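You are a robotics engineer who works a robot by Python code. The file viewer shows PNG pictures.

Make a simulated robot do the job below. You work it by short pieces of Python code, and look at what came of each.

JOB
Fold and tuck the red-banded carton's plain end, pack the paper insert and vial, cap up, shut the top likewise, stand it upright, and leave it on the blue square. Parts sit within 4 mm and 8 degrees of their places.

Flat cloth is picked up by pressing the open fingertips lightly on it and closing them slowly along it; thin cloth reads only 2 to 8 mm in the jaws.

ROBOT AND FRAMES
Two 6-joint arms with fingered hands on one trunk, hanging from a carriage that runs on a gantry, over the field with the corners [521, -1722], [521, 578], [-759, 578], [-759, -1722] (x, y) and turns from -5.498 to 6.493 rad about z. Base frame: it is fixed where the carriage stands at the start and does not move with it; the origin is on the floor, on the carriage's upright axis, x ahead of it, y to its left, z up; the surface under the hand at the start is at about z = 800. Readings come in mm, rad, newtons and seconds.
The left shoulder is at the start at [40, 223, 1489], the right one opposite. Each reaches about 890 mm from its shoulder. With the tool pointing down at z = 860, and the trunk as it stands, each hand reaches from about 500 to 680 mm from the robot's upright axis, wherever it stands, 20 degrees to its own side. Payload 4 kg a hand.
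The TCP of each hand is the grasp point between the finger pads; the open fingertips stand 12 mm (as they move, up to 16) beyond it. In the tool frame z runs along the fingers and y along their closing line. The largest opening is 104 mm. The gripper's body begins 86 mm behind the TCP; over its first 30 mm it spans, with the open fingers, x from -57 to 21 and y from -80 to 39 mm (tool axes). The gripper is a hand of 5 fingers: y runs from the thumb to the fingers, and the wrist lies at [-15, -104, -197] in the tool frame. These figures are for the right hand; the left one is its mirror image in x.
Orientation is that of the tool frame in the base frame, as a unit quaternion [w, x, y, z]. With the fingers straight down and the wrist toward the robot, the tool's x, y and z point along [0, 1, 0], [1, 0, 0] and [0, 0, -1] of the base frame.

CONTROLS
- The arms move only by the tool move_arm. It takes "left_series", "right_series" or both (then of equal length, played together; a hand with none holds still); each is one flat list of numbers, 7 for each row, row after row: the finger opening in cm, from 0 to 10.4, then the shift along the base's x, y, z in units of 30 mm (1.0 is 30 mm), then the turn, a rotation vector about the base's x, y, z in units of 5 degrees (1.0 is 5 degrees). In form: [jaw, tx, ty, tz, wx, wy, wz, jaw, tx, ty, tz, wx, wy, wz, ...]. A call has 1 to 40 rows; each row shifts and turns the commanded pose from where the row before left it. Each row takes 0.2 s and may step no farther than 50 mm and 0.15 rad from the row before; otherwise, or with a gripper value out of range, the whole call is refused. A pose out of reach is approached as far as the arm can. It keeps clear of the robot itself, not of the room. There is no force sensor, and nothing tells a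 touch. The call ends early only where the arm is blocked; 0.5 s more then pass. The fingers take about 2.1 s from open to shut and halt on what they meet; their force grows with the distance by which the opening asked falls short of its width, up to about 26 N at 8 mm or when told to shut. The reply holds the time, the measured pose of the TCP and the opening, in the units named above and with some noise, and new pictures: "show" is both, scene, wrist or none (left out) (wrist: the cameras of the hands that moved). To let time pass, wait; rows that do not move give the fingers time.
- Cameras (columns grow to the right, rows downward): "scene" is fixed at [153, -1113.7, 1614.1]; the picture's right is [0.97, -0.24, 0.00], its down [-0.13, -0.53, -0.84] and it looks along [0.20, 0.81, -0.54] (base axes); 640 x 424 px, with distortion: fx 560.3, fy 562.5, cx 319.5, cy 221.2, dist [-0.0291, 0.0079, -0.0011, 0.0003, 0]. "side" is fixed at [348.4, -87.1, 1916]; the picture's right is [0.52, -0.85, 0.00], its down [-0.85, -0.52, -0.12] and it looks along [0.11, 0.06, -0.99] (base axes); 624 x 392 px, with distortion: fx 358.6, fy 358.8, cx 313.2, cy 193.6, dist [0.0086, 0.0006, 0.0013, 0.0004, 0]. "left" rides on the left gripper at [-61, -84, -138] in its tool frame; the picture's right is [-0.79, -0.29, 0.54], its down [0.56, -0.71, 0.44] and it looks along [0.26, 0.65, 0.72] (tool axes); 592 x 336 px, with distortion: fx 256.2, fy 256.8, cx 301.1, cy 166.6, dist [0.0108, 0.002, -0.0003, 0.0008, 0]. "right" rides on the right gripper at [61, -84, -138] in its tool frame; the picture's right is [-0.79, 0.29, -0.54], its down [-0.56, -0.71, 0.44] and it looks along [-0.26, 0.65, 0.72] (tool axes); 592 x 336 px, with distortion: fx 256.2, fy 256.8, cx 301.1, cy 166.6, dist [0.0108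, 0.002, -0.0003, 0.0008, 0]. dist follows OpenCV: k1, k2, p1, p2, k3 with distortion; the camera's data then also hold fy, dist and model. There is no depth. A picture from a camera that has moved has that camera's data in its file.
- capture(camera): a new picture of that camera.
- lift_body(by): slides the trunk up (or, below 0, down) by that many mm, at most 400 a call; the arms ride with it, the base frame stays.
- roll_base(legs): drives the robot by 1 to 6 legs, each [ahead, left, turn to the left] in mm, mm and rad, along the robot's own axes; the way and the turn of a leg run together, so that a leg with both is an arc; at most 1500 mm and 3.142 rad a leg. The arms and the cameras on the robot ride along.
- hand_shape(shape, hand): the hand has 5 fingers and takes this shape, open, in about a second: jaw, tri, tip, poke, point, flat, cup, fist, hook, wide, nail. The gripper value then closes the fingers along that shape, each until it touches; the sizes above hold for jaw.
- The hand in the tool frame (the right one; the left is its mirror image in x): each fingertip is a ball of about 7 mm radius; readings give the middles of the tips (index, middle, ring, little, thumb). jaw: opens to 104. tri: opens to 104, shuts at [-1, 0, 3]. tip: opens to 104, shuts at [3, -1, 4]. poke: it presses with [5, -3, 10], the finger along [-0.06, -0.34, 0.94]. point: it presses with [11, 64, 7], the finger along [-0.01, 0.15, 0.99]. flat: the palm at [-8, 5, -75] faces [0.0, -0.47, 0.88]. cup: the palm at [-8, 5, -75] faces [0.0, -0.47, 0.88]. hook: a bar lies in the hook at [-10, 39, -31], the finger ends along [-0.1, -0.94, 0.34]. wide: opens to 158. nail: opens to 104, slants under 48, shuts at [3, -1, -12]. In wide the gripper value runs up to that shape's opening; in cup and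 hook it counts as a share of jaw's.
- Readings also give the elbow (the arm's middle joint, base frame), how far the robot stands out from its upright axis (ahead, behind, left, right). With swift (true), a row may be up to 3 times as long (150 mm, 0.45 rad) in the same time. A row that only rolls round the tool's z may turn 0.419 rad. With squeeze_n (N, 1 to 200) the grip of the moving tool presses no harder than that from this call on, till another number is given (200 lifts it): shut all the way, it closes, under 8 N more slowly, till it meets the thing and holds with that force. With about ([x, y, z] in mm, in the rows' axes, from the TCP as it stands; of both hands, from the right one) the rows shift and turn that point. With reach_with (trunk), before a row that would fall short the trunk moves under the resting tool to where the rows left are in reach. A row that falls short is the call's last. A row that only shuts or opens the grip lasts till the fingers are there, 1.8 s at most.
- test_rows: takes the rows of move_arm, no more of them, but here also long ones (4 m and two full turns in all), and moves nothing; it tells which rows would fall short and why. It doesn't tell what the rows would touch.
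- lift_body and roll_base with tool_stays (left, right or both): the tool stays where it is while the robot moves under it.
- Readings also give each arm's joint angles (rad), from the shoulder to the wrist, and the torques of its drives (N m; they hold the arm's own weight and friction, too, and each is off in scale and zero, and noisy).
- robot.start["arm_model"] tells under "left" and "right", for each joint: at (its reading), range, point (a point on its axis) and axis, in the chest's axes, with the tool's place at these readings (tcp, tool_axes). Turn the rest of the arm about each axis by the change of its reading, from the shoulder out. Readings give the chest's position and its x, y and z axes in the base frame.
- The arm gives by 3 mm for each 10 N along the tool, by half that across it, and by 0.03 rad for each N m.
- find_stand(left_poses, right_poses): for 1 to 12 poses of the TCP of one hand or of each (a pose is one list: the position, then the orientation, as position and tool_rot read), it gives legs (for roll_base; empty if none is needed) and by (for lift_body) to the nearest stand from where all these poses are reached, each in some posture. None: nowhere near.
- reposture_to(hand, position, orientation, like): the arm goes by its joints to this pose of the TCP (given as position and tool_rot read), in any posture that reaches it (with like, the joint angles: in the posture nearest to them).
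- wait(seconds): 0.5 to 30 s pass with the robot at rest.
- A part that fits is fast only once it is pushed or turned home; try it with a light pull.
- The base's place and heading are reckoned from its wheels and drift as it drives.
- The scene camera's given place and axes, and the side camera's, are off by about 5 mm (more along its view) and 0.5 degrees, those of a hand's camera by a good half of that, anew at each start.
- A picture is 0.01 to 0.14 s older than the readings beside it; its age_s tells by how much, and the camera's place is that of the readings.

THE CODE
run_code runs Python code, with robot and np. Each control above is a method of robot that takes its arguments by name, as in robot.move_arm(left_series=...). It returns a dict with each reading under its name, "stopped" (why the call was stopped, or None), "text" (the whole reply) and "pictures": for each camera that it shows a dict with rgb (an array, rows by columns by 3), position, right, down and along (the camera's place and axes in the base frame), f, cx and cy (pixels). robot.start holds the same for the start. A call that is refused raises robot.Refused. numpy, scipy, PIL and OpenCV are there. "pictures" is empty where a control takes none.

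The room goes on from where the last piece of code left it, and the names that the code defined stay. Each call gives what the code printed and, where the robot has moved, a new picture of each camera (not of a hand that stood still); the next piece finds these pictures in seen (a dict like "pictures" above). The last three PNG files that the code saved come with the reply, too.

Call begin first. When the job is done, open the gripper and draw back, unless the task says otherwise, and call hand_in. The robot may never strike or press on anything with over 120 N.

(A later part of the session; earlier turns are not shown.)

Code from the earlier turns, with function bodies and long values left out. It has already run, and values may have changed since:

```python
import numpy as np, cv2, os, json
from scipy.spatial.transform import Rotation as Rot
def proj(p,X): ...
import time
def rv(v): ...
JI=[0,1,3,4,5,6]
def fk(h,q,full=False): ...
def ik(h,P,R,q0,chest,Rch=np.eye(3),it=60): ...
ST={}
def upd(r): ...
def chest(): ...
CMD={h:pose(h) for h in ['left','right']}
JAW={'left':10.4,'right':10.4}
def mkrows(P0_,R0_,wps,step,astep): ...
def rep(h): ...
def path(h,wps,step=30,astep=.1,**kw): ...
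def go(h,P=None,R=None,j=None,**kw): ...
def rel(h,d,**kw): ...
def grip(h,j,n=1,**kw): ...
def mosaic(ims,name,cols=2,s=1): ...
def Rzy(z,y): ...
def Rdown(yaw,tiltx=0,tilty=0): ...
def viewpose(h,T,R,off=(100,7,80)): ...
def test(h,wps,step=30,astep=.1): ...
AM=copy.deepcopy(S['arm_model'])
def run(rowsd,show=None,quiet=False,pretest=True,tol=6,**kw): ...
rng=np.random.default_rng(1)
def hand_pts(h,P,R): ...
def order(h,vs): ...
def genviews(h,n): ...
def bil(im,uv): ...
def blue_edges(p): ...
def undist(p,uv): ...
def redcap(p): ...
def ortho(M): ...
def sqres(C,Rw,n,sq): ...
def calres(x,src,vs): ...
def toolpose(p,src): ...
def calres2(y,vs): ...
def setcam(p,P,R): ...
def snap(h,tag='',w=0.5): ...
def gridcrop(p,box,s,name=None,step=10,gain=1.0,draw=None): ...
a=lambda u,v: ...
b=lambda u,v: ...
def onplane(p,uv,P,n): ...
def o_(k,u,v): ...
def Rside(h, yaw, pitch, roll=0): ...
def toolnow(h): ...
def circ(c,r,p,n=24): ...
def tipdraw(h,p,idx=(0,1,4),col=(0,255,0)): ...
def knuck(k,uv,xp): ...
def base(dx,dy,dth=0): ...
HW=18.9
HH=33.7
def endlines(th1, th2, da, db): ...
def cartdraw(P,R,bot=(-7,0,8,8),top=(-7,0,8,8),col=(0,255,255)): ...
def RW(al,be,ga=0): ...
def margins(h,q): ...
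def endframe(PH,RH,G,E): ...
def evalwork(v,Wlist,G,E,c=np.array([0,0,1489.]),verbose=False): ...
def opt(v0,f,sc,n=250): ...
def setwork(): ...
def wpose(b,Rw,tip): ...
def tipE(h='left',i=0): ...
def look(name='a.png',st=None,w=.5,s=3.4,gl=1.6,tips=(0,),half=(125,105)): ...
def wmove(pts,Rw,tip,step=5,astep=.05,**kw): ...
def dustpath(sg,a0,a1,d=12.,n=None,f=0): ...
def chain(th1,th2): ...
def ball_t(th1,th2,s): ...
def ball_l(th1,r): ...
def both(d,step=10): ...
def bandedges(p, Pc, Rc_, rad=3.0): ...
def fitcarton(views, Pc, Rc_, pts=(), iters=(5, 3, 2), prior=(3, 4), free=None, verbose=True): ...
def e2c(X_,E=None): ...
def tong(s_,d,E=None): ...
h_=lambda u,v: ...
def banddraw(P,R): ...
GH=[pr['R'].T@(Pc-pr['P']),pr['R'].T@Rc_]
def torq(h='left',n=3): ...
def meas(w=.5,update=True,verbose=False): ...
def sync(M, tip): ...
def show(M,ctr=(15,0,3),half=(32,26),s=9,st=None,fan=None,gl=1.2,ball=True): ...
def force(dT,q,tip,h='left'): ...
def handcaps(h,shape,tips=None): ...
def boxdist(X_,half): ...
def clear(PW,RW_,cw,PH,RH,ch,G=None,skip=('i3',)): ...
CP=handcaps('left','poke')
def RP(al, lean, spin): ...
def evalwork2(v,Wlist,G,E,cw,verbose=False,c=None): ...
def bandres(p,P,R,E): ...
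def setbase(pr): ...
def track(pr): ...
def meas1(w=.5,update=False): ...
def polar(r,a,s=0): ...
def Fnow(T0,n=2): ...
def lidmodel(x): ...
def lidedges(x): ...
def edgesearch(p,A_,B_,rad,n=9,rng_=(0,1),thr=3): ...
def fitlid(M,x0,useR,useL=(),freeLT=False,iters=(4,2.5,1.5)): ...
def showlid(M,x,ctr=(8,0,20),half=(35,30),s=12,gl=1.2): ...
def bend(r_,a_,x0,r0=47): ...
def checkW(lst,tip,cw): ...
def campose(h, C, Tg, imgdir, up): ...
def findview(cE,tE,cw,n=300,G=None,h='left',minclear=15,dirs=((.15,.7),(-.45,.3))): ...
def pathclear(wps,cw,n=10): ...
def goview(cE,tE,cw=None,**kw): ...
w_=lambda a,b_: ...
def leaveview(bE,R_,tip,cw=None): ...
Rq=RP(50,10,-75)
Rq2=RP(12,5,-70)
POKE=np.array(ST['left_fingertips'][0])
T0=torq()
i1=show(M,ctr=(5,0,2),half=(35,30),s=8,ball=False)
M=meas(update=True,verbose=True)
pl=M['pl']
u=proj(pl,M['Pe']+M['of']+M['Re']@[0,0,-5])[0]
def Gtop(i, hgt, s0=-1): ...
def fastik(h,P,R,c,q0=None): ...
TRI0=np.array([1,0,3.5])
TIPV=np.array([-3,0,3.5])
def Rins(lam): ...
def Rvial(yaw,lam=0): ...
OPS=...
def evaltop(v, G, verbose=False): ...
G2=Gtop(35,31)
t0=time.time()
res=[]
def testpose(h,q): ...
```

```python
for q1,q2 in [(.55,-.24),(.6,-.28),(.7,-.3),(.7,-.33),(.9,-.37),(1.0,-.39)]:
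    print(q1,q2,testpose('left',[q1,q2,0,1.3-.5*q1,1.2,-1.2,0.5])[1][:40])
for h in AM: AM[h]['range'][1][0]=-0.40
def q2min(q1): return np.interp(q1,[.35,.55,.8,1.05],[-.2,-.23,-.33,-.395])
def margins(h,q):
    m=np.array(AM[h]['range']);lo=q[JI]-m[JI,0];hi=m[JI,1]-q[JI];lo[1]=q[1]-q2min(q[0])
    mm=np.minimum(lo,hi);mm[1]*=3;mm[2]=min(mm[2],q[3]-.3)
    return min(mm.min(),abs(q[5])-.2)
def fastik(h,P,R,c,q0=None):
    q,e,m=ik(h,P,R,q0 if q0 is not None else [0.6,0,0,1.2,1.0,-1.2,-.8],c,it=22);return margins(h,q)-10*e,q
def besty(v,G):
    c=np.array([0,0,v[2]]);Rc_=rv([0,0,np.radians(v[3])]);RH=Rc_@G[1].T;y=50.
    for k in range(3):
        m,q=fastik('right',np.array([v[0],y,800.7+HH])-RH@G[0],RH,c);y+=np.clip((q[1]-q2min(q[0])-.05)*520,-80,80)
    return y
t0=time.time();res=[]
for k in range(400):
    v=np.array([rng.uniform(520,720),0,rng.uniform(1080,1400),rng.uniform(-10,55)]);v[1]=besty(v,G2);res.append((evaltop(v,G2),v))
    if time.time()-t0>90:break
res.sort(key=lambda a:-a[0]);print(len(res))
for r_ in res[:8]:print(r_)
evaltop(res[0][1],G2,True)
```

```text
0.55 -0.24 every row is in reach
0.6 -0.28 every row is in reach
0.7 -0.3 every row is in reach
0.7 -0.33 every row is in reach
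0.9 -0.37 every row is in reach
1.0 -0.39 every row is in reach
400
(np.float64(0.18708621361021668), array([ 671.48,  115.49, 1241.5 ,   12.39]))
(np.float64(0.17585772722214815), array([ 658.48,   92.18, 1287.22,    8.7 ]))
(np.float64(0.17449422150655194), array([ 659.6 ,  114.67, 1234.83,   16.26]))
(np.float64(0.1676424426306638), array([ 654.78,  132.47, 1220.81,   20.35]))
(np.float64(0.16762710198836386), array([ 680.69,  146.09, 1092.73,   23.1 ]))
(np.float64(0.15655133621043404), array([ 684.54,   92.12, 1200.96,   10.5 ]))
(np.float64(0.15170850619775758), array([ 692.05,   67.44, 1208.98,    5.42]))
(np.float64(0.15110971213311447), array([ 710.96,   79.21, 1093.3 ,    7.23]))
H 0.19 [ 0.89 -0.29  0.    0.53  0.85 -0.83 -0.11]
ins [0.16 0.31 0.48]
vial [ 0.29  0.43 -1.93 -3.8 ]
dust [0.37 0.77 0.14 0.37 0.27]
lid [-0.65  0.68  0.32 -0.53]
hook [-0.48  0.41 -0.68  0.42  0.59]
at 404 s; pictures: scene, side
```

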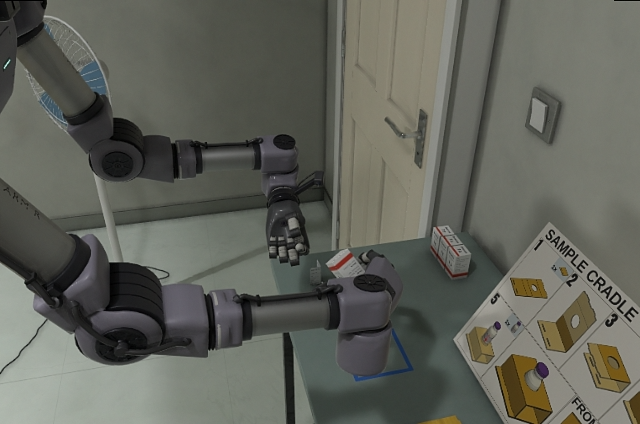

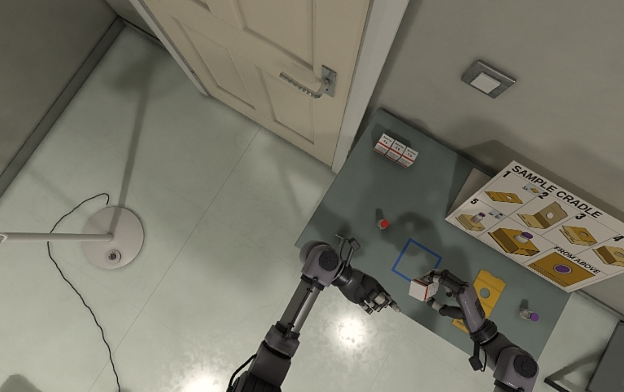

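```python
OBS={'vial':(np.array([496.4,-239,800]),np.array([496.4,-239,850]),16),'ins':(np.array([387,-150,800]),np.array([387,-150,835]),22),'boxes':(np.array([720,-125,800]),np.array([720,-215,850]),45),'purple':(np.array([490,-740,800]),np.array([490,-740,850]),22)}
def segd(X_,A_,B_):
    d=B_-A_;t=np.clip((X_-A_)@d/(d@d),0,1);return np.linalg.norm(X_-A_-t[:,None]*d,axis=1)
def envclear(P,R,cw,skip=()):
    X_=cw[0]@R.T+P;o={'table':(X_[:,2]-cw[1]-800).min()}
    for n,(A_,B_,r_) in OBS.items():
        if n not in skip:o[n]=(segd(X_,A_,B_)-cw[1]-r_).min()
    d=(X_-[606,0,803])@np.array([-.86,0,.51]);dy=X_[:,1]+398
    o['poster']=(np.hypot(np.maximum(d,0),np.maximum(dy,0))-cw[1]).min()
    return {k:int(v) for k,v in o.items()}
def lying(x,y,yawZ):
    Z=np.array([np.cos(np.radians(yawZ)),np.sin(np.radians(yawZ)),0]);Y=np.array([0,0,-1.]);return np.array([x,y,800+HW]),np.array([np.cross(Y,Z),Y,Z]).T
def handfor(Pc,Rc_,G): RH=Rc_@G[1].T;return Pc-RH@G[0],RH
print(GH)
CHO=handcaps('right','tri',[[11,40,3],[-10,41,4],[0,0,0],[0,0,0],[0,-41,2]])
res=[];t0=time.time()
for k in range(1500):
    yz=rng.uniform(0,60);c_=np.array([rng.uniform(-250,0),rng.uniform(-520,-100),rng.uniform(1200,1500)])
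    L_=lying(420,-450,yz);ms=[]
    for G in (GH,G2):
        P,R=handfor(*L_,G);q=None
        for dz in (0,80):
            m,q=fastik('right',P+[0,0,dz],R,c_,q if q is not None else ([.6,0,0,1,.8,-1.2,-1.8] if G is GH else [.6,0,0,1,-.8,-1.2,1.]));ms.append(m)
        if min(ms)<-.2:break
    res.append((min(ms),yz,c_,ms))
    if time.time()-t0>50:break
res.sort(key=lambda a:-a[0]);print(len(res))
for r_ in res[:6]:print(r_)
for yz in (10,30,50):
    L_=lying(420,-450,yz);print(yz,envclear(*handfor(*L_,GH),CHO),envclear(*handfor(*L_,G2),CHO))
```

```text
[array([ 4.46, -0.68,  6.63]), array([[ 0.04, -0.13, -0.99],
       [-1.  , -0.02, -0.03],
       [-0.02,  0.99, -0.13]])]
1500
(np.float64(0.024429476186427997), 6.541236430174184, array([ -46.84, -114.67, 1375.78]), [np.float64(0.22301076806347583), np.float64(0.024429476186427997), np.float64(0.1620240672128788), np.float64(0.09401086709429889)])
(np.float64(0.01716190690853722), 11.419506902469546, array([ -13.38, -133.24, 1405.4 ]), [np.float64(0.21766026465707683), np.float64(0.01716190690853722), np.float64(0.30225191340821406), np.float64(0.15191972262823028)])
(np.float64(0.002567206107826247), 5.718253255670012, array([ -48.62, -196.48, 1366.14]), [np.float64(0.19142855659422536), np.float64(0.002567206107826247), np.float64(0.12133916860116094), np.float64(0.022845704258507137)])
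(np.float64(-0.015623309019665509), 16.848812951910087, array([ -20.38, -123.54, 1415.94]), [np.float64(0.2589268453759595), np.float64(-0.015623309019665509), np.float64(0.28893959602264396), np.float64(0.23597702786442004)])
(np.float64(-0.07664989633942818), 2.8005931852064925, array([ -14.3 , -133.4 , 1370.01]), [np.float64(0.19349602127361493), np.float64(0.05028727519103383), np.float64(0.19347110971446266), np.float64(-0.07664989633942818)])
(np.float64(-0.20788425603443295), 25.24651021823228, array([ -13.78, -318.88, 1484.6 ]), [np.float64(-0.20788425603443295), np.float64(0.18200041825385496)])
10 {'table': 13, 'vial': 141, 'ins': 213, 'boxes': 263, 'purple': 194, 'poster': 133} {'table': 6, 'vial': 80, 'ins': 205, 'boxes': 153, 'purple': 208, 'poster': 101}
30 {'table': 13, 'vial': 144, 'ins': 212, 'boxes': 264, 'purple': 187, 'poster': 138} {'table': 6, 'vial': 44, 'ins': 152, 'boxes': 179, 'purple': 215, 'poster': 130}
50 {'table': 13, 'vial': 138, 'ins': 219, 'boxes': 262, 'purple': 193, 'poster': 131} {'table': 6, 'vial': 54, 'ins': 114, 'boxes': 228, 'purple': 229, 'poster': 125}
at 404 s; pictures: none, as the robot has not moved
```

```python
L_=lying(420,-450,25)
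c0=chest()[0];print(c0)
def standsearch(poses,q0,rngs,n=500,h='right',pen=0.0003):
    res=[]
    for k in range(n):
        c_=np.array([rng.uniform(*r_) for r_ in rngs]);ms=[];q=q0
        for P,R in poses:
            m,q=fastik(h,P,R,c_,q);ms.append(m)
            if m<0:break
        res.append((min(min(ms),.3)-pen*np.linalg.norm(c_-c0),c_,np.array(ms),q))
    res.sort(key=lambda a:-a[0])
    for r_ in res[:3]:print(r_)
    return res[0]
P1,R1=handfor(*L_,GH);P2,R2=handfor(*L_,G2)
a1=standsearch([(P1,R1),(P1+[0,0,90],R1)],[.6,0,0,1,.8,-1.2,-1.8],[(-200,60),(-520,-150),(1350,1520)])
a2=standsearch([(P2,R2),(P2+[0,0,90],R2)],[.6,0,0,1,-.8,-1.2,1.],[(-200,60),(-300,100),(1300,1520)])
```

```text
[-145.2 -420.9 1489.4]
(np.float64(0.007014934126180768), array([ -25.71, -343.62, 1442.66]), array([0.24, 0.05]), array([ 0.48, -0.18,  0.  ,  1.14,  0.45, -1.96, -1.78]))
(np.float64(0.0017977890939630675), array([  34.3 , -298.31, 1490.09]), array([0.39, 0.07]), array([ 0.29, -0.1 ,  0.  ,  1.28,  0.49, -1.94, -1.85]))
(np.float64(-0.003233125738340989), array([ -10.56, -292.51, 1464.37]), array([0.21, 0.05]), array([ 0.43, -0.08,  0.  ,  1.16,  0.52, -1.95, -1.84]))
(np.float64(0.19009668925953327), array([   9.84,  -93.01, 1437.8 ]), array([0.38, 0.33]), array([ 0.23, -0.09,  0.  ,  1.19, -0.92, -1.66,  0.98]))
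(np.float64(0.18551546729312232), array([ -33.75,  -63.76, 1414.18]), array([0.34, 0.35]), array([ 0.37, -0.03,  0.  ,  1.08, -0.86, -1.66,  0.95]))
(np.float64(0.18253926245830027), array([  10.26,  -63.15, 1455.5 ]), array([0.36, 0.4 ]), array([ 0.24, -0.03,  0.  ,  1.13, -0.86, -1.61,  1.01]))
at 404 s; pictures: none, as the robot has not moved
```

```python
L_=lying(410,-450,5)
P1,R1=handfor(*L_,GH);P2,R2=handfor(*L_,G2)
a1=standsearch([(P1,R1),(P1+[0,0,90],R1)],[.6,0,0,1,.8,-1.2,-1.8],[(-150,60),(-450,-150),(1400,1520)])
a2=standsearch([(P2,R2),(P2+[0,0,90],R2)],[.6,0,0,1,-.8,-1.2,1.],[(-150,80),(-300,100),(1350,1520)])
print(envclear(P1,R1,CHO),envclear(P2,R2,CHO))
for c_ in [(-40,-330,1489),(0,-120,1489),(0,-120,1440),(-20,-200,1489)]:
    print(c_,[round(fastik('right',P+[0,0,dz],R,np.array(c_,float),q0)[0],2) for P,R,q0 in [(P1,R1,a1[3]),(P2,R2,a2[3])] for dz in (0,90)])
```

```text
(np.float64(0.20280554470396342), array([  43.11, -314.62, 1512.17]), array([0.41, 0.27]), array([ 0.14, -0.08,  0.  ,  1.42,  0.58, -1.74, -1.58]))
(np.float64(0.19309303154909785), array([  -1.15, -243.76, 1503.29]), array([0.33, 0.26]), array([ 0.28,  0.08,  0.  ,  1.26,  0.73, -1.75, -1.62]))
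(np.float64(0.19301735984097262), array([  58.19, -302.04, 1515.94]), array([0.47, 0.26]), array([ 0.09, -0.06,  0.  ,  1.47,  0.61, -1.74, -1.58]))
(np.float64(0.10641047352844504), array([  67.29,   10.62, 1473.9 ]), array([0.28, 0.25]), array([ 0.2 ,  0.16,  0.  ,  1.12, -0.59, -1.76,  1.23]))
(np.float64(0.08187995972634274), array([  65.98,  -49.55, 1478.17]), array([0.33, 0.21]), array([ 0.19,  0.04,  0.  ,  1.14, -0.69, -1.8 ,  1.26]))
(np.float64(0.080538468529084), array([  66.5 , -102.5 , 1495.91]), array([0.2 , 0.22]), array([ 0.19, -0.07,  0.  ,  1.07, -0.76, -1.78,  1.34]))
{'table': 13, 'vial': 144, 'ins': 213, 'boxes': 272, 'purple': 191, 'poster': 140} {'table': 6, 'vial': 89, 'ins': 210, 'boxes': 159, 'purple': 210, 'poster': 98}
(-40, -330, 1489) [np.float64(-0.15), np.float64(0.31), np.float64(-2.99), np.float64(-1.23)]
(0, -120, 1489) [np.float64(-0.45), np.float64(0.23), np.float64(-2.01), np.float64(0.26)]
(0, -120, 1440) [np.float64(0.34), np.float64(0.13), np.float64(0.15), np.float64(0.13)]
(-20, -200, 1489) [np.float64(-0.01), np.float64(0.24), np.float64(-1.15), np.float64(0.05)]
at 404 s; pictures: none, as the robot has not moved
```

```python
def chk(h,poses,dz=0,dxy=(0,0),q0=None,verbose=True):
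    c,Rch=chest(); c=c+[dxy[0],dxy[1],dz]
    q=np.array(ST[h+'_joint angles'] if q0 is None else q0,float);out=[]
    P,R=fk(h,q);P=Rch@P+c;R=Rch@R
    for (P1,R1) in poses:
        w=Rot.from_matrix(R1@R.T).as_rotvec();d=np.array(P1)-P
        n=int(max(1,np.linalg.norm(w)/.15,np.linalg.norm(d)/40));me=0;mm=9
        for k in range(1,n+1):
            q,e,m=ik(h,P+d*k/n,rv(w*k/n)@R,q,c,Rch,it=25);me=max(me,e);m=margins(h,q);mm=min(mm,m)
        P,R=np.array(P1,float),R1
        out.append((q.copy(),e,m,me,mm))
        if verbose: print('  ',np.array(P1).round(0),q.round(2),'e %.3f m %.2f | path e %.3f m %.2f'%(e,m,me,mm))
    return out
print(CMD['left'])
wl=[(CMD['left'][0]+[0,120,60],CMD['left'][1]),(np.array([300,-60,1130.]),Rdown(-10))]
chk('left',wl);print(pathclear(wl,CP))
wr=[(np.array([380,-520,1000.]),CMD['right'][1]),(np.array([320,-690,960.]),R1)]
chk('right',wr)
```

```text
(array([ 306.99, -334.85, 1041.63]), array([[-0.98,  0.11, -0.19],
       [ 0.13, -0.41, -0.9 ],
       [-0.18, -0.91,  0.38]]))
   [ 307. -215. 1102.] [ 0.29  0.43  0.    1.29  1.74 -1.77  1.37] e 0.000 m 0.23 | path e 0.000 m 0.23
   [ 300.  -60. 1130.] [-0.08  0.65  0.    2.21  0.58 -1.36  0.21] e 0.000 m 0.31 | path e 0.000 m 0.14
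(np.float64(33.3), {'hh': (np.float64(80.2), 'm1', 't2'), 'cart': (np.float64(45.3), 'i2'), 'zW': 969, 'zH': 984, 'xmax': 462})
   [ 380. -520. 1000.] [ 0.34  0.16  0.    1.11  1.57 -1.23 -0.76] e 0.000 m 0.78 | path e 0.000 m 0.54
   [ 320. -690.  960.] [ 0.44  0.21  0.    1.19  0.85 -1.85 -1.6 ] e 0.000 m 0.16 | path e 0.000 m 0.16
at 404 s; pictures: none, as the robot has not moved
```

```python
path('left',wl,step=25,astep=.1)
path('right',wr,step=20,astep=.07)
base(165,300)
def lift(by):
    c0_=chest()[0];r=upd(robot.lift_body(by=by));d=chest()[0]-c0_
    for h in CMD: CMD[h]=(CMD[h][0]+[0,0,d[2]],CMD[h][1]);rep(h)
    print(r['stopped'],ST['chest position'])
lift(-35)
p=snap('right');(Pc,Rc_),x6=track(p);print(x6)
def sqdraw(c=(449.2,-392.9)):
    sq=np.array([[1,1],[1,-1],[-1,-1],[-1,1],[1,1]])
    return [(np.c_[sq*w+c,np.full(5,800.)],(255,255,0)) for w in (57.9,50.3)]
gridcrop(p,(0,0,420,336),3,'a.png',draw=cartdraw(Pc,Rc_,(90,100,90,90))+sqdraw(),step=0)
```

```text
left P [ 301.3  -59.8 1128.7] err [ 1.3  0.2 -1.3] rot err deg [ 0.16 -0.01  0.34] w 0.2 q [-0.079, 0.635, 0.0, 2.208, 0.565, -1.368, 0.209]
right P [ 320.6 -688.7  961.4] err [0.6 1.3 1.4] rot err deg [-0.26  0.24 -0.28] w 32.1 q [0.44, 0.202, 0.0, 1.194, 0.838, -1.855, -1.595]
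left P [ 465.5  240.7 1127.8] err [-0.8  -1.36 -2.38] rot err deg [0.01 0.17 0.42] w 0.2 q [-0.08, 0.639, 0.0, 2.206, 0.569, -1.367, 0.213]
right P [ 484.5 -386.5  960.4] err [-1.    1.45  0.28] rot err deg [-0.27  0.36 -0.2 ] w 32.1 q [0.44, 0.202, 0.0, 1.196, 0.838, -1.855, -1.593]
None [20.7, -118.2, 1489.6] [20.9, -117.6, 0.004]
left P [ 465.1  242.6 1094.1] err [-1.2   0.54 -1.48] rot err deg [0.01 0.17 0.42] w 0.2 q [-0.082, 0.637, 0.0, 2.204, 0.567, -1.363, 0.211]
right P [ 484.5 -386.9  926.1] err [-1.    1.05  0.58] rot err deg [-0.27  0.36 -0.2 ] w 32.1 q [0.44, 0.202, 0.0, 1.192, 0.838, -1.852, -1.597]
None [20.3, -117.7, 1455.0]
[-0.07 -0.12 -0.4   0.38  0.64 -0.36]
at 420 s; pictures: scene, right, left, side, a.png
```

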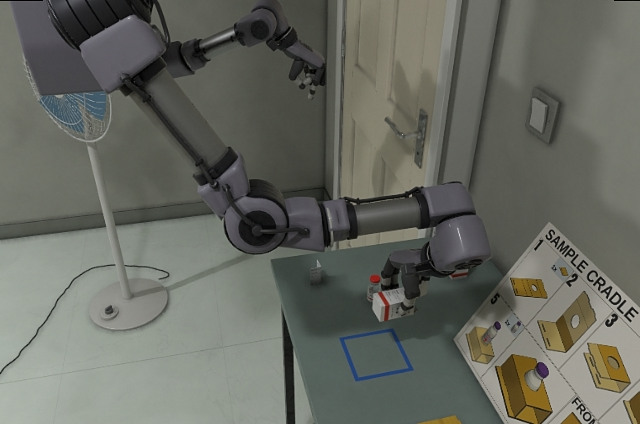

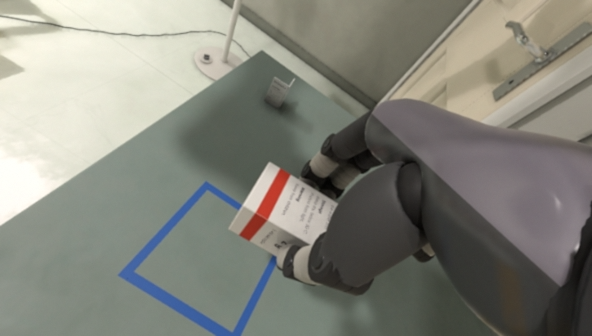

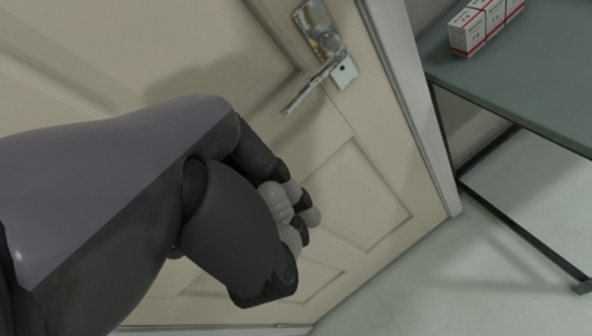

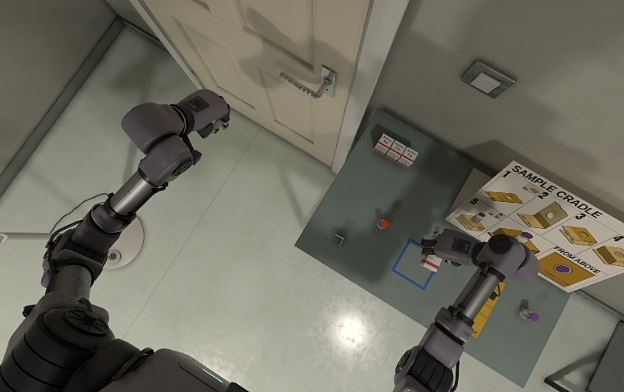

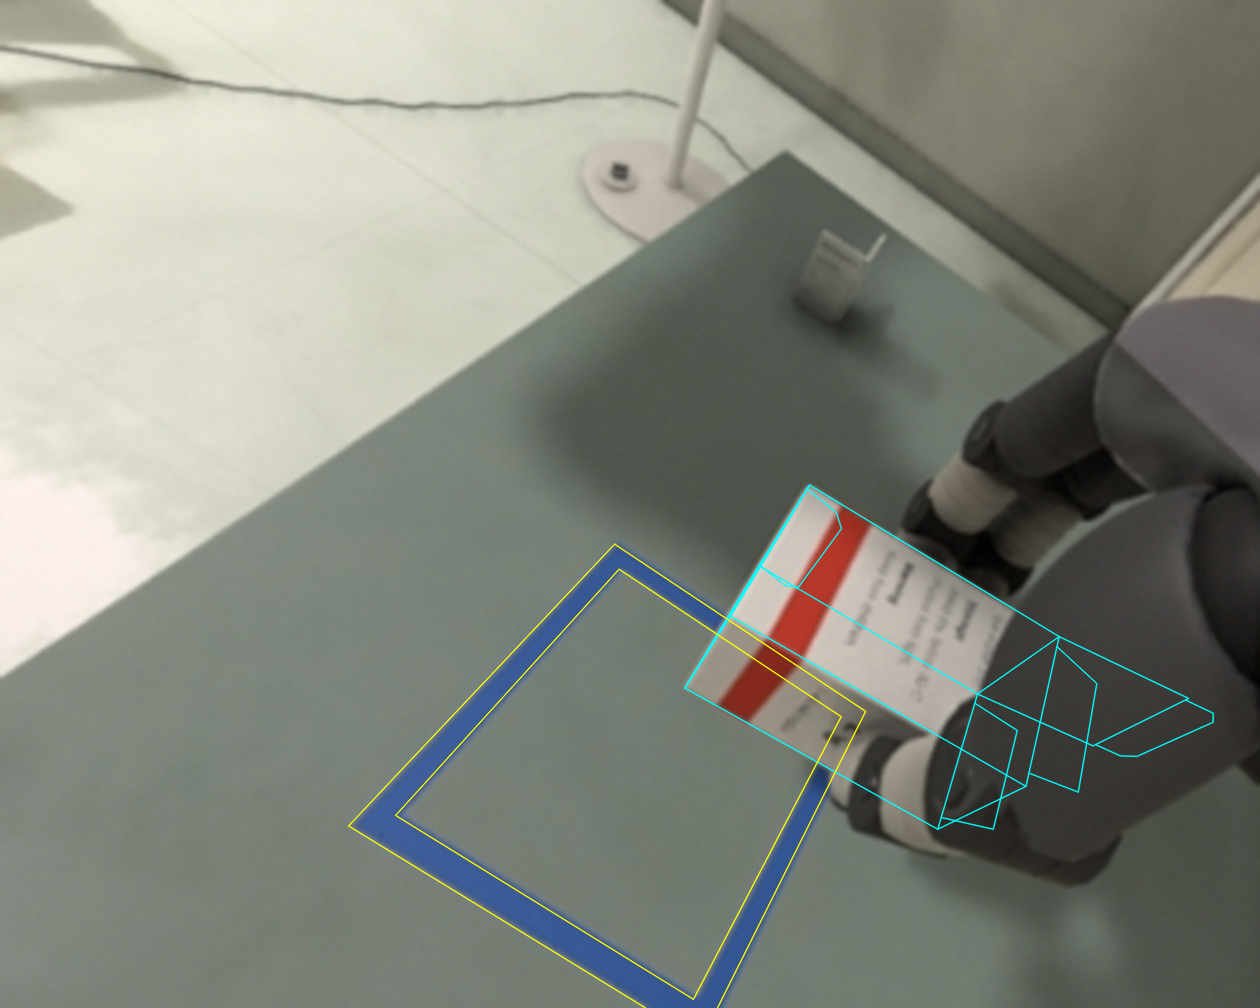

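```python
go('right',P1+[0,0,60],R1,step=20)
go('right',P1+[0,0,6],R1,step=8)
upd(robot.wait(seconds=.5));Pn,Rn=toolnow('right');print(Pn-P1-[0,0,6],np.degrees(Rot.from_matrix(Rn@R1.T).as_rotvec()))
T0=torq('right',2)
def FH(T0,tip=(0,0,3),h='right',n=1): return force(torq(h,n)-T0,ST[h+'_joint angles'],tip,h)[0]
for dz in (2,0.5,-1):
    go('right',P1+[0,0,dz],R1,step=2,quiet=True);F=FH(T0);print(dz,F,toolnow('right')[0]-P1)
    if F[2]<-1.0:break
p0=snap('right')
grip('right',4.4,3);grip('right',6.5,2)
p=snap('right')
mosaic([gridcrop(q,(180,120,380,310),4,draw=cartdraw(*L_,(90,100,90,90))) for q in (p0,p)],'a.png')
```

```text
right P [ 414.7 -447.8  885. ] err [-0.51  1.04  0.12] rot err deg [-0.27  0.35 -0.28] w 32.1 q [0.25, 0.351, 0.0, 1.278, 0.974, -1.792, -1.676]
right P [ 413.9 -448.4  831.9] err [-1.31  0.44  1.02] rot err deg [-0.28  0.47 -0.28] w 32.1 q [0.335, 0.298, 0.0, 0.981, 0.888, -1.667, -1.852]
[-1.12  0.92 -0.24] [-0.19  0.21 -0.17]
2 [-0.09  0.17 -0.18] [-0.84  0.63  1.3 ]
0.5 [ 0.02  0.16 -0.41] [-1.54  0.58 -0.04]
-1 [ 0.84 -0.14 -3.07] [-1.5   0.34 -0.81]
right P [ 414.  -446.9  823.3] err [-1.21  1.94 -0.58] rot err deg [-0.27  0.35 -0.28] w 43.1 q [0.351, 0.293, 0.0, 0.935, 0.878, -1.646, -1.876]
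right P [ 414.  -446.9  823.3] err [-1.21  1.94 -0.58] rot err deg [-0.27  0.35 -0.28] w 63.3 q [0.351, 0.293, 0.0, 0.935, 0.878, -1.646, -1.876]
at 433 s; pictures: scene, right, side, a.png
```

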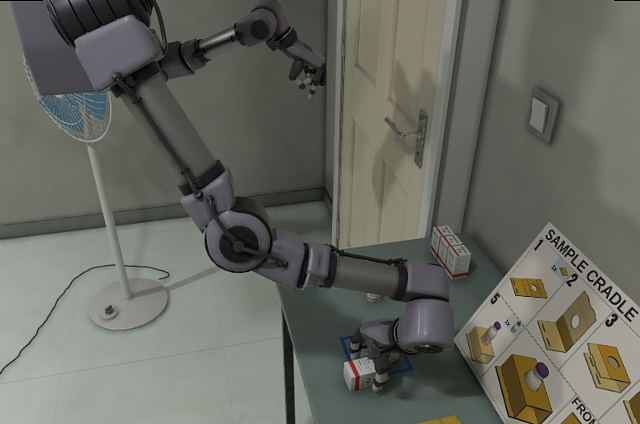

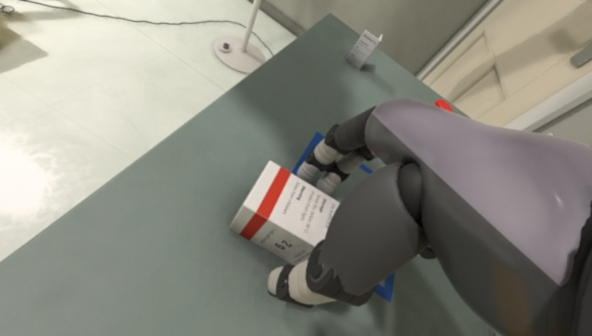

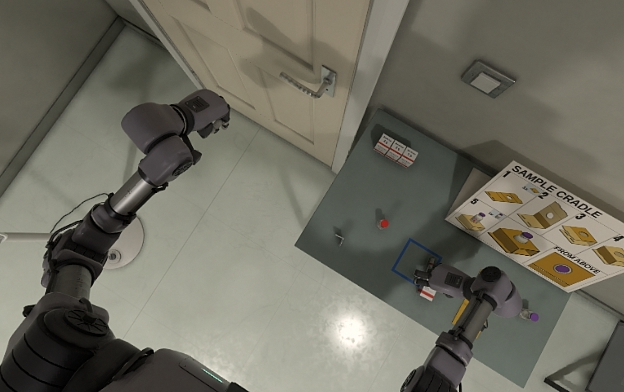

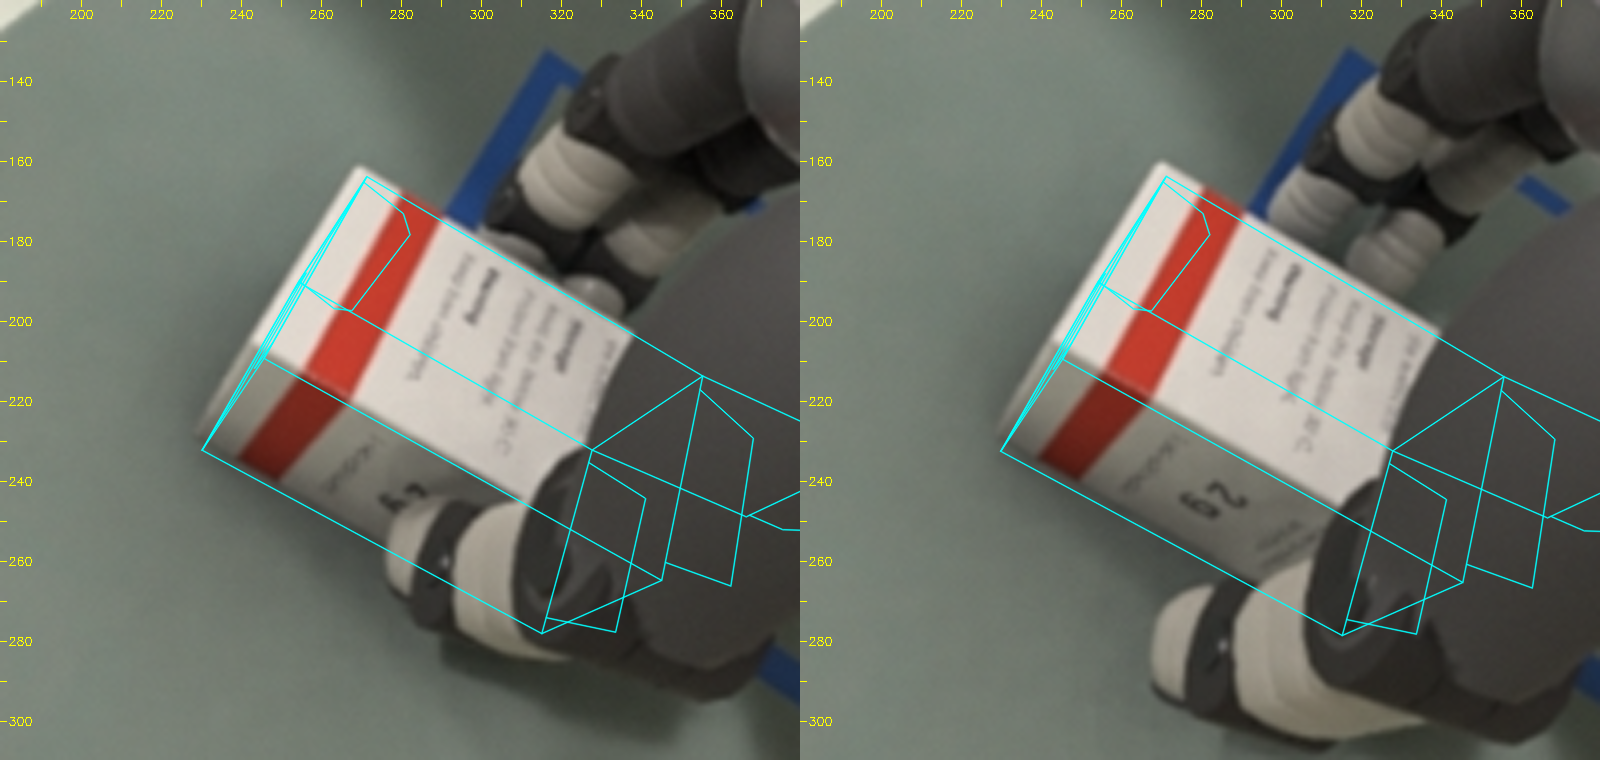

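```python
rel('right',[0,0,50],step=10);pA=snap('right')
rel('right',[0,0,50],step=20)
wr=[(np.array([410,-450,945.]),Rdown(30)),(np.array([410,-450,945.]),Rdown(-35)),(P2+[0,0,90],R2)]
chk('right',wr)
path('right',wr[:1],astep=.12);pB=snap('right')
path('right',wr[1:],astep=.12);pC=snap('right')
(PL_,RL_),of,_=fitcarton([pC,pB,pA],*L_)
print(PL_,RL_)
ims=[]
for q in (pA,pB,pC):
    u=proj(q,PL_)[0];ims.append(gridcrop(q,(u[0]-90,u[1]-80,u[0]+90,u[1]+80),3.3,draw=cartdraw(PL_,RL_,(90,100,90,90))))
mosaic(ims,'a.png',3)
```

```text
right P [ 413.5 -448.6  873.9] err [-1.71  0.24  0.02] rot err deg [-0.49  0.22 -0.26] w 63.3 q [0.258, 0.34, 0.0, 1.23, 0.955, -1.77, -1.709]
right P [ 413.1 -447.9  924.2] err [-2.11  0.94  0.32] rot err deg [-0.38  0.23 -0.27] w 63.3 q [0.211, 0.396, 0.0, 1.447, 1.051, -1.859, -1.557]
   [ 410. -450.  945.] [-0.27  0.48  0.    1.99  0.7  -1.06 -0.38] e 0.000 m 0.53 | path e 0.000 m 0.27
   [ 410. -450.  945.] [-0.24  0.01  0.    1.93 -0.37 -1.16  0.68] e 0.000 m 0.59 | path e 0.000 m 0.50
   [ 410. -451.  912.] [ 0.32 -0.09  0.    1.03 -0.79 -1.86  1.3 ] e 0.000 m 0.15 | path e 0.000 m 0.15
right P [ 410.3 -448.9  946.1] err [0.3 1.1 1.1] rot err deg [ 0.11  0.2  -0.41] w 63.3 q [-0.274, 0.475, 0.0, 1.99, 0.684, -1.068, -0.374]
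right P [ 408.6 -450.5  913.1] err [-1.66  0.98  0.91] rot err deg [-0.03 -0.2  -0.54] w 63.3 q [0.314, -0.094, 0.0, 1.04, -0.789, -1.862, 1.306]
fit d [-1.08 -1.33 -2.03  0.17  0.9   0.32] offs [ 0.16 -1.15  0.18  0.05 -0.87 -0.02] extra [] n [48, 25, 50] rms 0.09
[ 407.88 -449.1   820.23] [[ 0.07  0.    1.  ]
 [-1.    0.01  0.07]
 [-0.01 -1.    0.  ]]
at 444 s; pictures: scene, right, side, a.png
```

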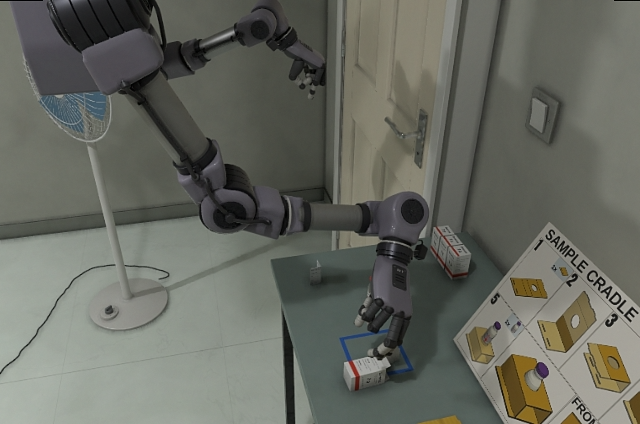

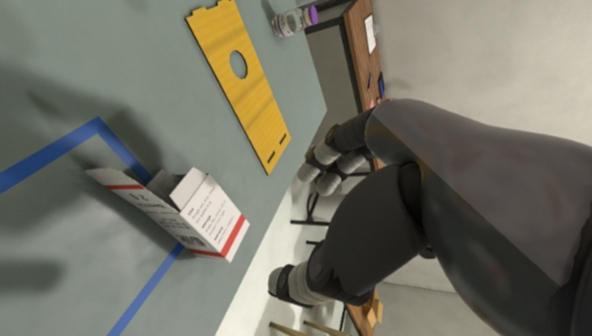

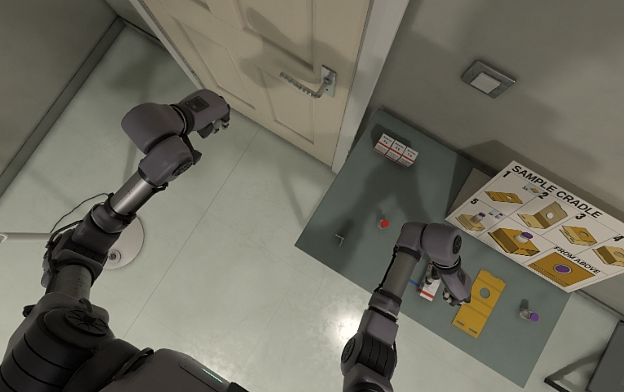

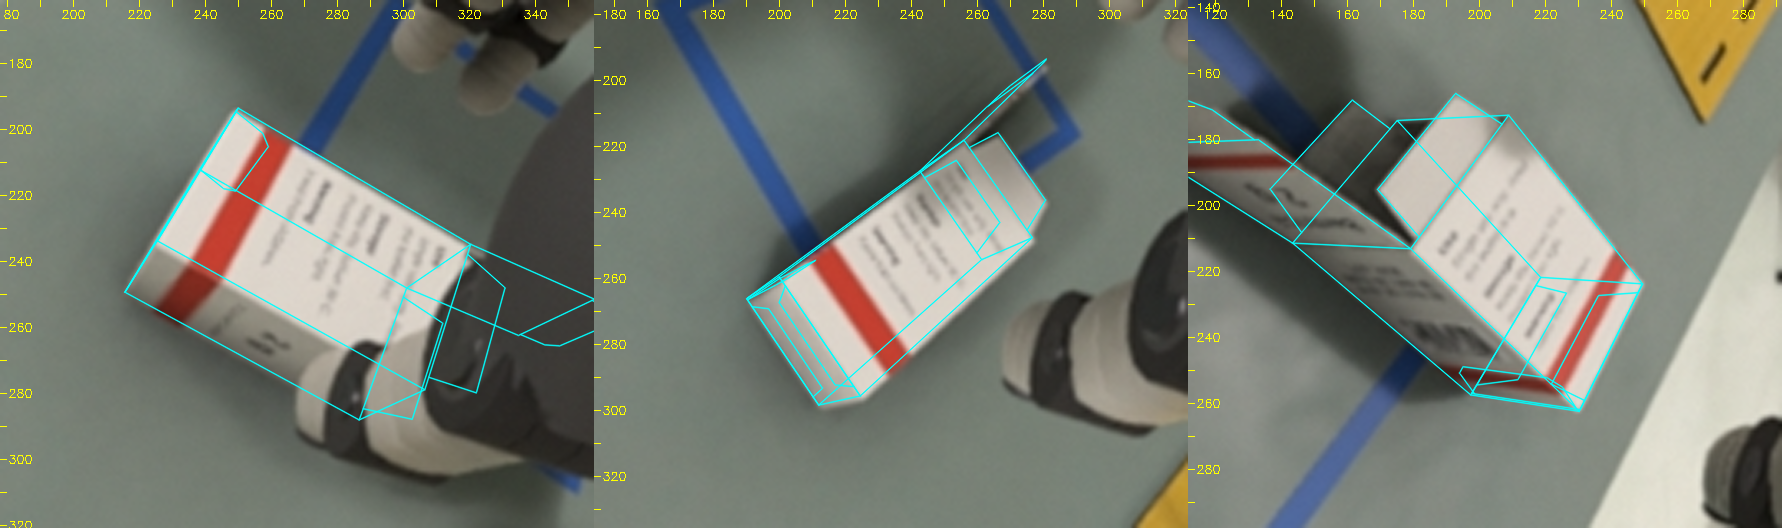

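```python
yz=np.degrees(np.arctan2(RL_[1,2],RL_[0,2]));L2=lying(PL_[0],PL_[1],yz)
P2,R2=handfor(*L2,G2);P2=P2+[0,0,0.8]
upd(robot.wait(seconds=.5));Pn,Rn=toolnow('right');dP=CMD['right'][0]-Pn;dR=CMD['right'][1]@Rn.T;print(dP)
go('right',P2+dP+[0,0,35],dR@R2,5.8,step=15)
go('right',P2+dP,dR@R2,5.6,step=7)
p0=snap('right');d0=tipdraw('right',p0)
print([L2[1].T@(p0['P']+p0['R']@t-L2[0]) for t in p0['tips'][[0,1,4]]])
grip('right',0,3,squeeze_n=10)
p=snap('right');print(ST['right_fingertips'])
mosaic([gridcrop(q,(130,110,380,320),3.4,draw=cartdraw(*L2,(90,100,90,90))+d_) for q,d_ in ((p0,d0),(p,tipdraw('right',p)))],'a.png')
```

```text
[ 0.99 -0.67 -0.15]
right P [ 407.6 -450.4  858.4] err [-1.5   0.86  0.56] rot err deg [ 0.12 -0.45 -0.41] w 58.4 q [0.372, -0.087, 0.0, 0.777, -0.744, -1.721, 1.454]
right P [ 407.5 -450.3  822.6] err [-1.6   0.96 -0.24] rot err deg [ 0.12 -0.45 -0.41] w 55.8 q [0.449, -0.08, 0.0, 0.531, -0.724, -1.592, 1.569]
[array([36.46,  4.62,  5.54]), array([ 37.46,  -6.8 , -10.63]), array([-32.74,  -1.73,  -2.23])]
right P [ 407.4 -450.3  822.4] err [-1.7   0.96 -0.44] rot err deg [ 0.23 -0.44 -0.45] w 31.3 q [0.449, -0.08, 0.0, 0.529, -0.724, -1.592, 1.569]
[[6.9, 21.6, 3.3], [-9.9, 23.3, 3.4], [-27.8, -4.3, -65.1], [-43.8, -8.1, -70.4], [0.2, -25.2, 2.9]]
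at 450 s; pictures: scene, right, side, a.png
```

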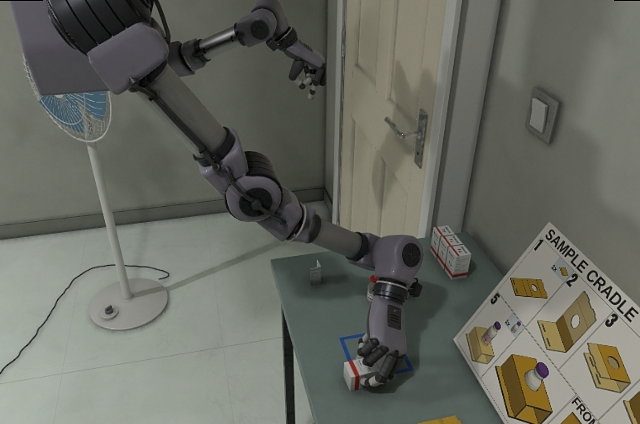

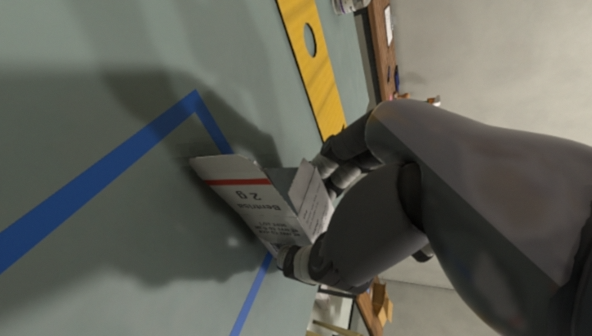

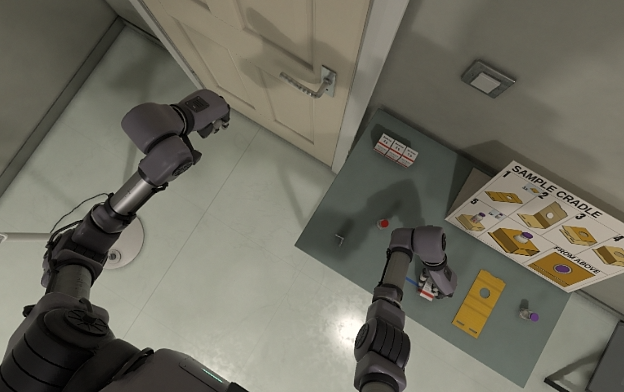

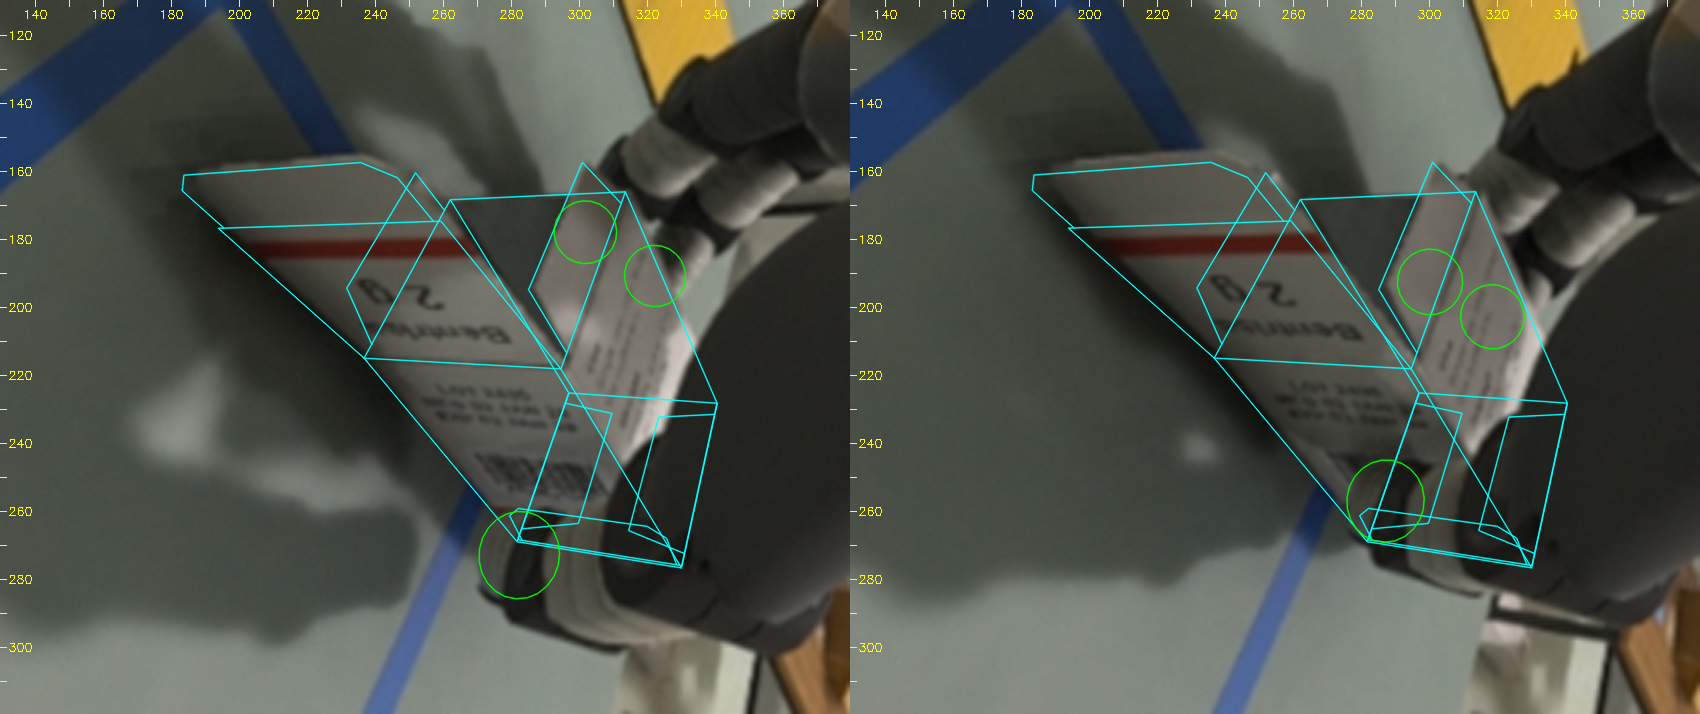

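```python
Pn,Rn=p['P'],p['R'];GH=[Rn.T@(L2[0]+[0,0,.8]-Pn),Rn.T@L2[1]];print(GH,G2)
CH=handcaps('right','tri',ST['right_fingertips'])
rel('right',[0,0,20],step=7);rel('right',[0,0,70],step=20)
YF=14;SPOT=np.array([420,-295.])
def upright(xy,dz=0,yaw=None): return np.array([xy[0],xy[1],800.7+HH+dz]),rv([0,0,np.radians(YF if yaw is None else yaw)])
PU,RU=handfor(*upright((420,-350),130),GH)
wr=[(np.array([410,-440,950.]),Rdown(-20,0,-15)),(PU,RU)]
o=chk('right',wr);q=o[-1][0]
for c_ in [(20,-118,1400),(20,-118,1330),(-60,-200,1330),(-150,-300,1330),(-240,-405,1330),(-240,-405,1245)]:
    m,q=fastik('right',PU,RU,np.array(c_,float),q);print(c_,round(m,2),q)
```

```text
[array([ 2.06, -2.16,  2.51]), array([[-0.  ,  0.57,  0.82],
       [ 1.  ,  0.  , -0.  ],
       [-0.  ,  0.82, -0.57]])] [array([ 1.79, -1.5 ,  2.77]), array([[ 0.  ,  0.57,  0.82],
       [ 1.  , -0.  ,  0.  ],
       [ 0.  ,  0.82, -0.57]])]
right P [ 407.9 -450.6  843.2] err [-1.2   0.66  0.36] rot err deg [ 0.23 -0.44 -0.45] w 31.3 q [0.396, -0.084, 0.0, 0.686, -0.733, -1.669, 1.499]
right P [ 407.8 -450.5  912.6] err [-1.3   0.76 -0.24] rot err deg [ 0.23 -0.44 -0.45] w 31.3 q [0.309, -0.094, 0.0, 1.047, -0.785, -1.869, 1.307]
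   [ 410. -440.  950.] [-0.21 -0.1   0.    1.89 -0.53 -1.14  0.3 ] e 0.000 m 0.30 | path e 0.000 m 0.12
   [ 423. -353.  964.] [-0.12  0.52  0.    1.67  1.56 -1.07 -0.16] e 0.000 m 0.84 | path e 0.000 m 0.48
(20, -118, 1400) 0.66 [-0.16  0.62  0.    1.85  1.57 -1.03  0.01]
(20, -118, 1330) 0.47 [-0.19  0.79  0.    2.04  1.62 -0.95  0.21]
(-60, -200, 1330) 0.61 [ 0.11  0.3   0.    1.9   1.2  -1.29  0.28]
(-150, -300, 1330) 0.48 [ 0.38 -0.05  0.    1.57  0.88 -1.35  0.19]
(-240, -405, 1330) 0.22 [ 0.72 -0.23  0.    0.99  0.77 -1.11  0.06]
(-240, -405, 1245) 0.14 [ 0.74 -0.26  0.    1.22  0.67 -1.28  0.25]
at 452 s; pictures: scene, right, side
```

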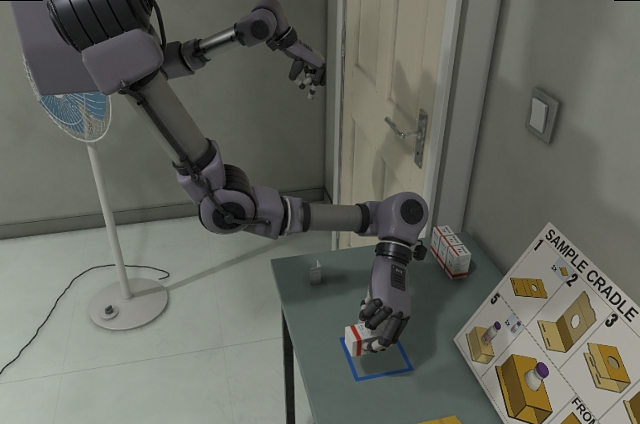

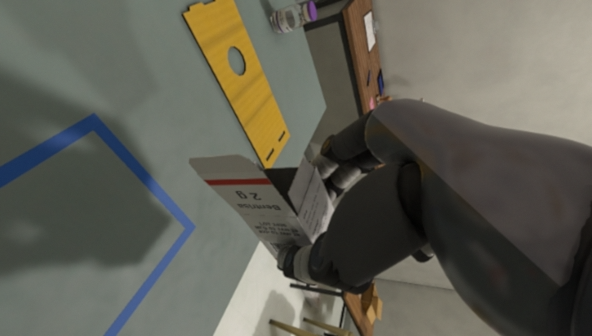

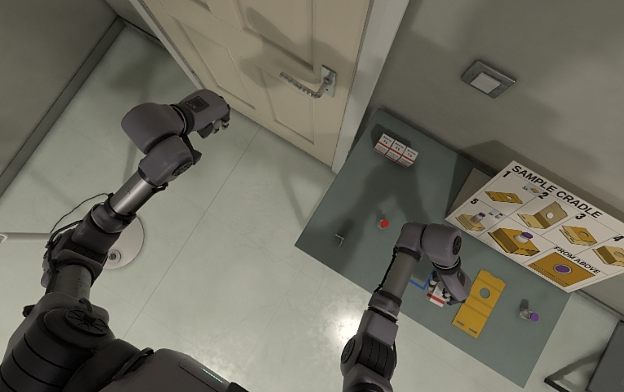

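```python
path('right',wr,step=20,astep=.08)
go('left',CMD['left'][0]+[60,0,110])
def stay(kind,**kw):
    c0_,R0_=chest()
    r=upd(robot.lift_body(tool_stays='right',**kw) if kind=='lift' else robot.roll_base(tool_stays='right',**kw));c1,R1_=chest()
    upd(robot.wait(seconds=.5))
    CMD['left']=(CMD['left'][0]+c1-c0_,CMD['left'][1])
    for h in CMD:rep(h)
    print(r['stopped'],ST['chest position'],ST['robot x, y, heading'],[l for l in r['text'].split('\n') if 'short' in l])
stay('lift',by=-125)
stay('roll',legs=[[-260,-287,0]])
stay('lift',by=-85)
```

```text
right P [ 422.1 -352.6  963.5] err [-0.78  0.02 -0.65] rot err deg [0.35 0.44 0.1 ] w 31.3 q [-0.117, 0.518, 0.0, 1.665, 1.564, -1.077, -0.154]
left P [ 524.2  241.6 1203.5] err [-2.1  -0.46 -2.08] rot err deg [0.01 0.17 0.42] w 0.2 q [0.33, 0.571, 0.0, 2.143, 0.648, -1.723, 0.182]
left P [ 525.3  240.3 1078.4] err [-1.5  -0.96 -4.08] rot err deg [0.01 0.17 0.42] w 0.2 q [0.326, 0.571, 0.0, 2.143, 0.646, -1.719, 0.182]
right P [ 423.7 -353.   964.8] err [ 0.82 -0.38  0.65] rot err deg [ 0.34  0.51 -0.04] w 31.3 q [-0.188, 0.787, 0.0, 2.035, 1.618, -0.953, 0.209]
None [20.8, -118.6, 1331.8] [21.1, -117.2, 0.004] []
left P [ 263.4  -44.7 1077.2] err [-2.5   2.44 -5.68] rot err deg [0.01 0.17 0.58] w 0.2 q [0.326, 0.569, 0.0, 2.145, 0.646, -1.721, 0.182]
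right P [ 422.4 -351.9  963.9] err [-0.48  0.72 -0.25] rot err deg [0.35 0.44 0.1 ] w 31.3 q [0.723, -0.225, 0.0, 0.979, 0.775, -1.107, 0.063]
None [-240.3, -406.0, 1331.9] [-241.6, -409.1, 0.005] []
left P [262.3 -45.3 992.9] err [-4.4   2.24 -5.38] rot err deg [0.01 0.17 0.58] w 0.2 q [0.325, 0.571, 0.0, 2.143, 0.646, -1.717, 0.18]
right P [ 422.4 -352.2  963.8] err [-0.48  0.42 -0.35] rot err deg [0.35 0.44 0.1 ] w 31.3 q [0.735, -0.257, 0.0, 1.208, 0.677, -1.276, 0.25]
None [-239.6, -406.4, 1247.3] [-241.7, -409.1, 0.005] []
at 475 s; pictures: scene, right, left, side
```

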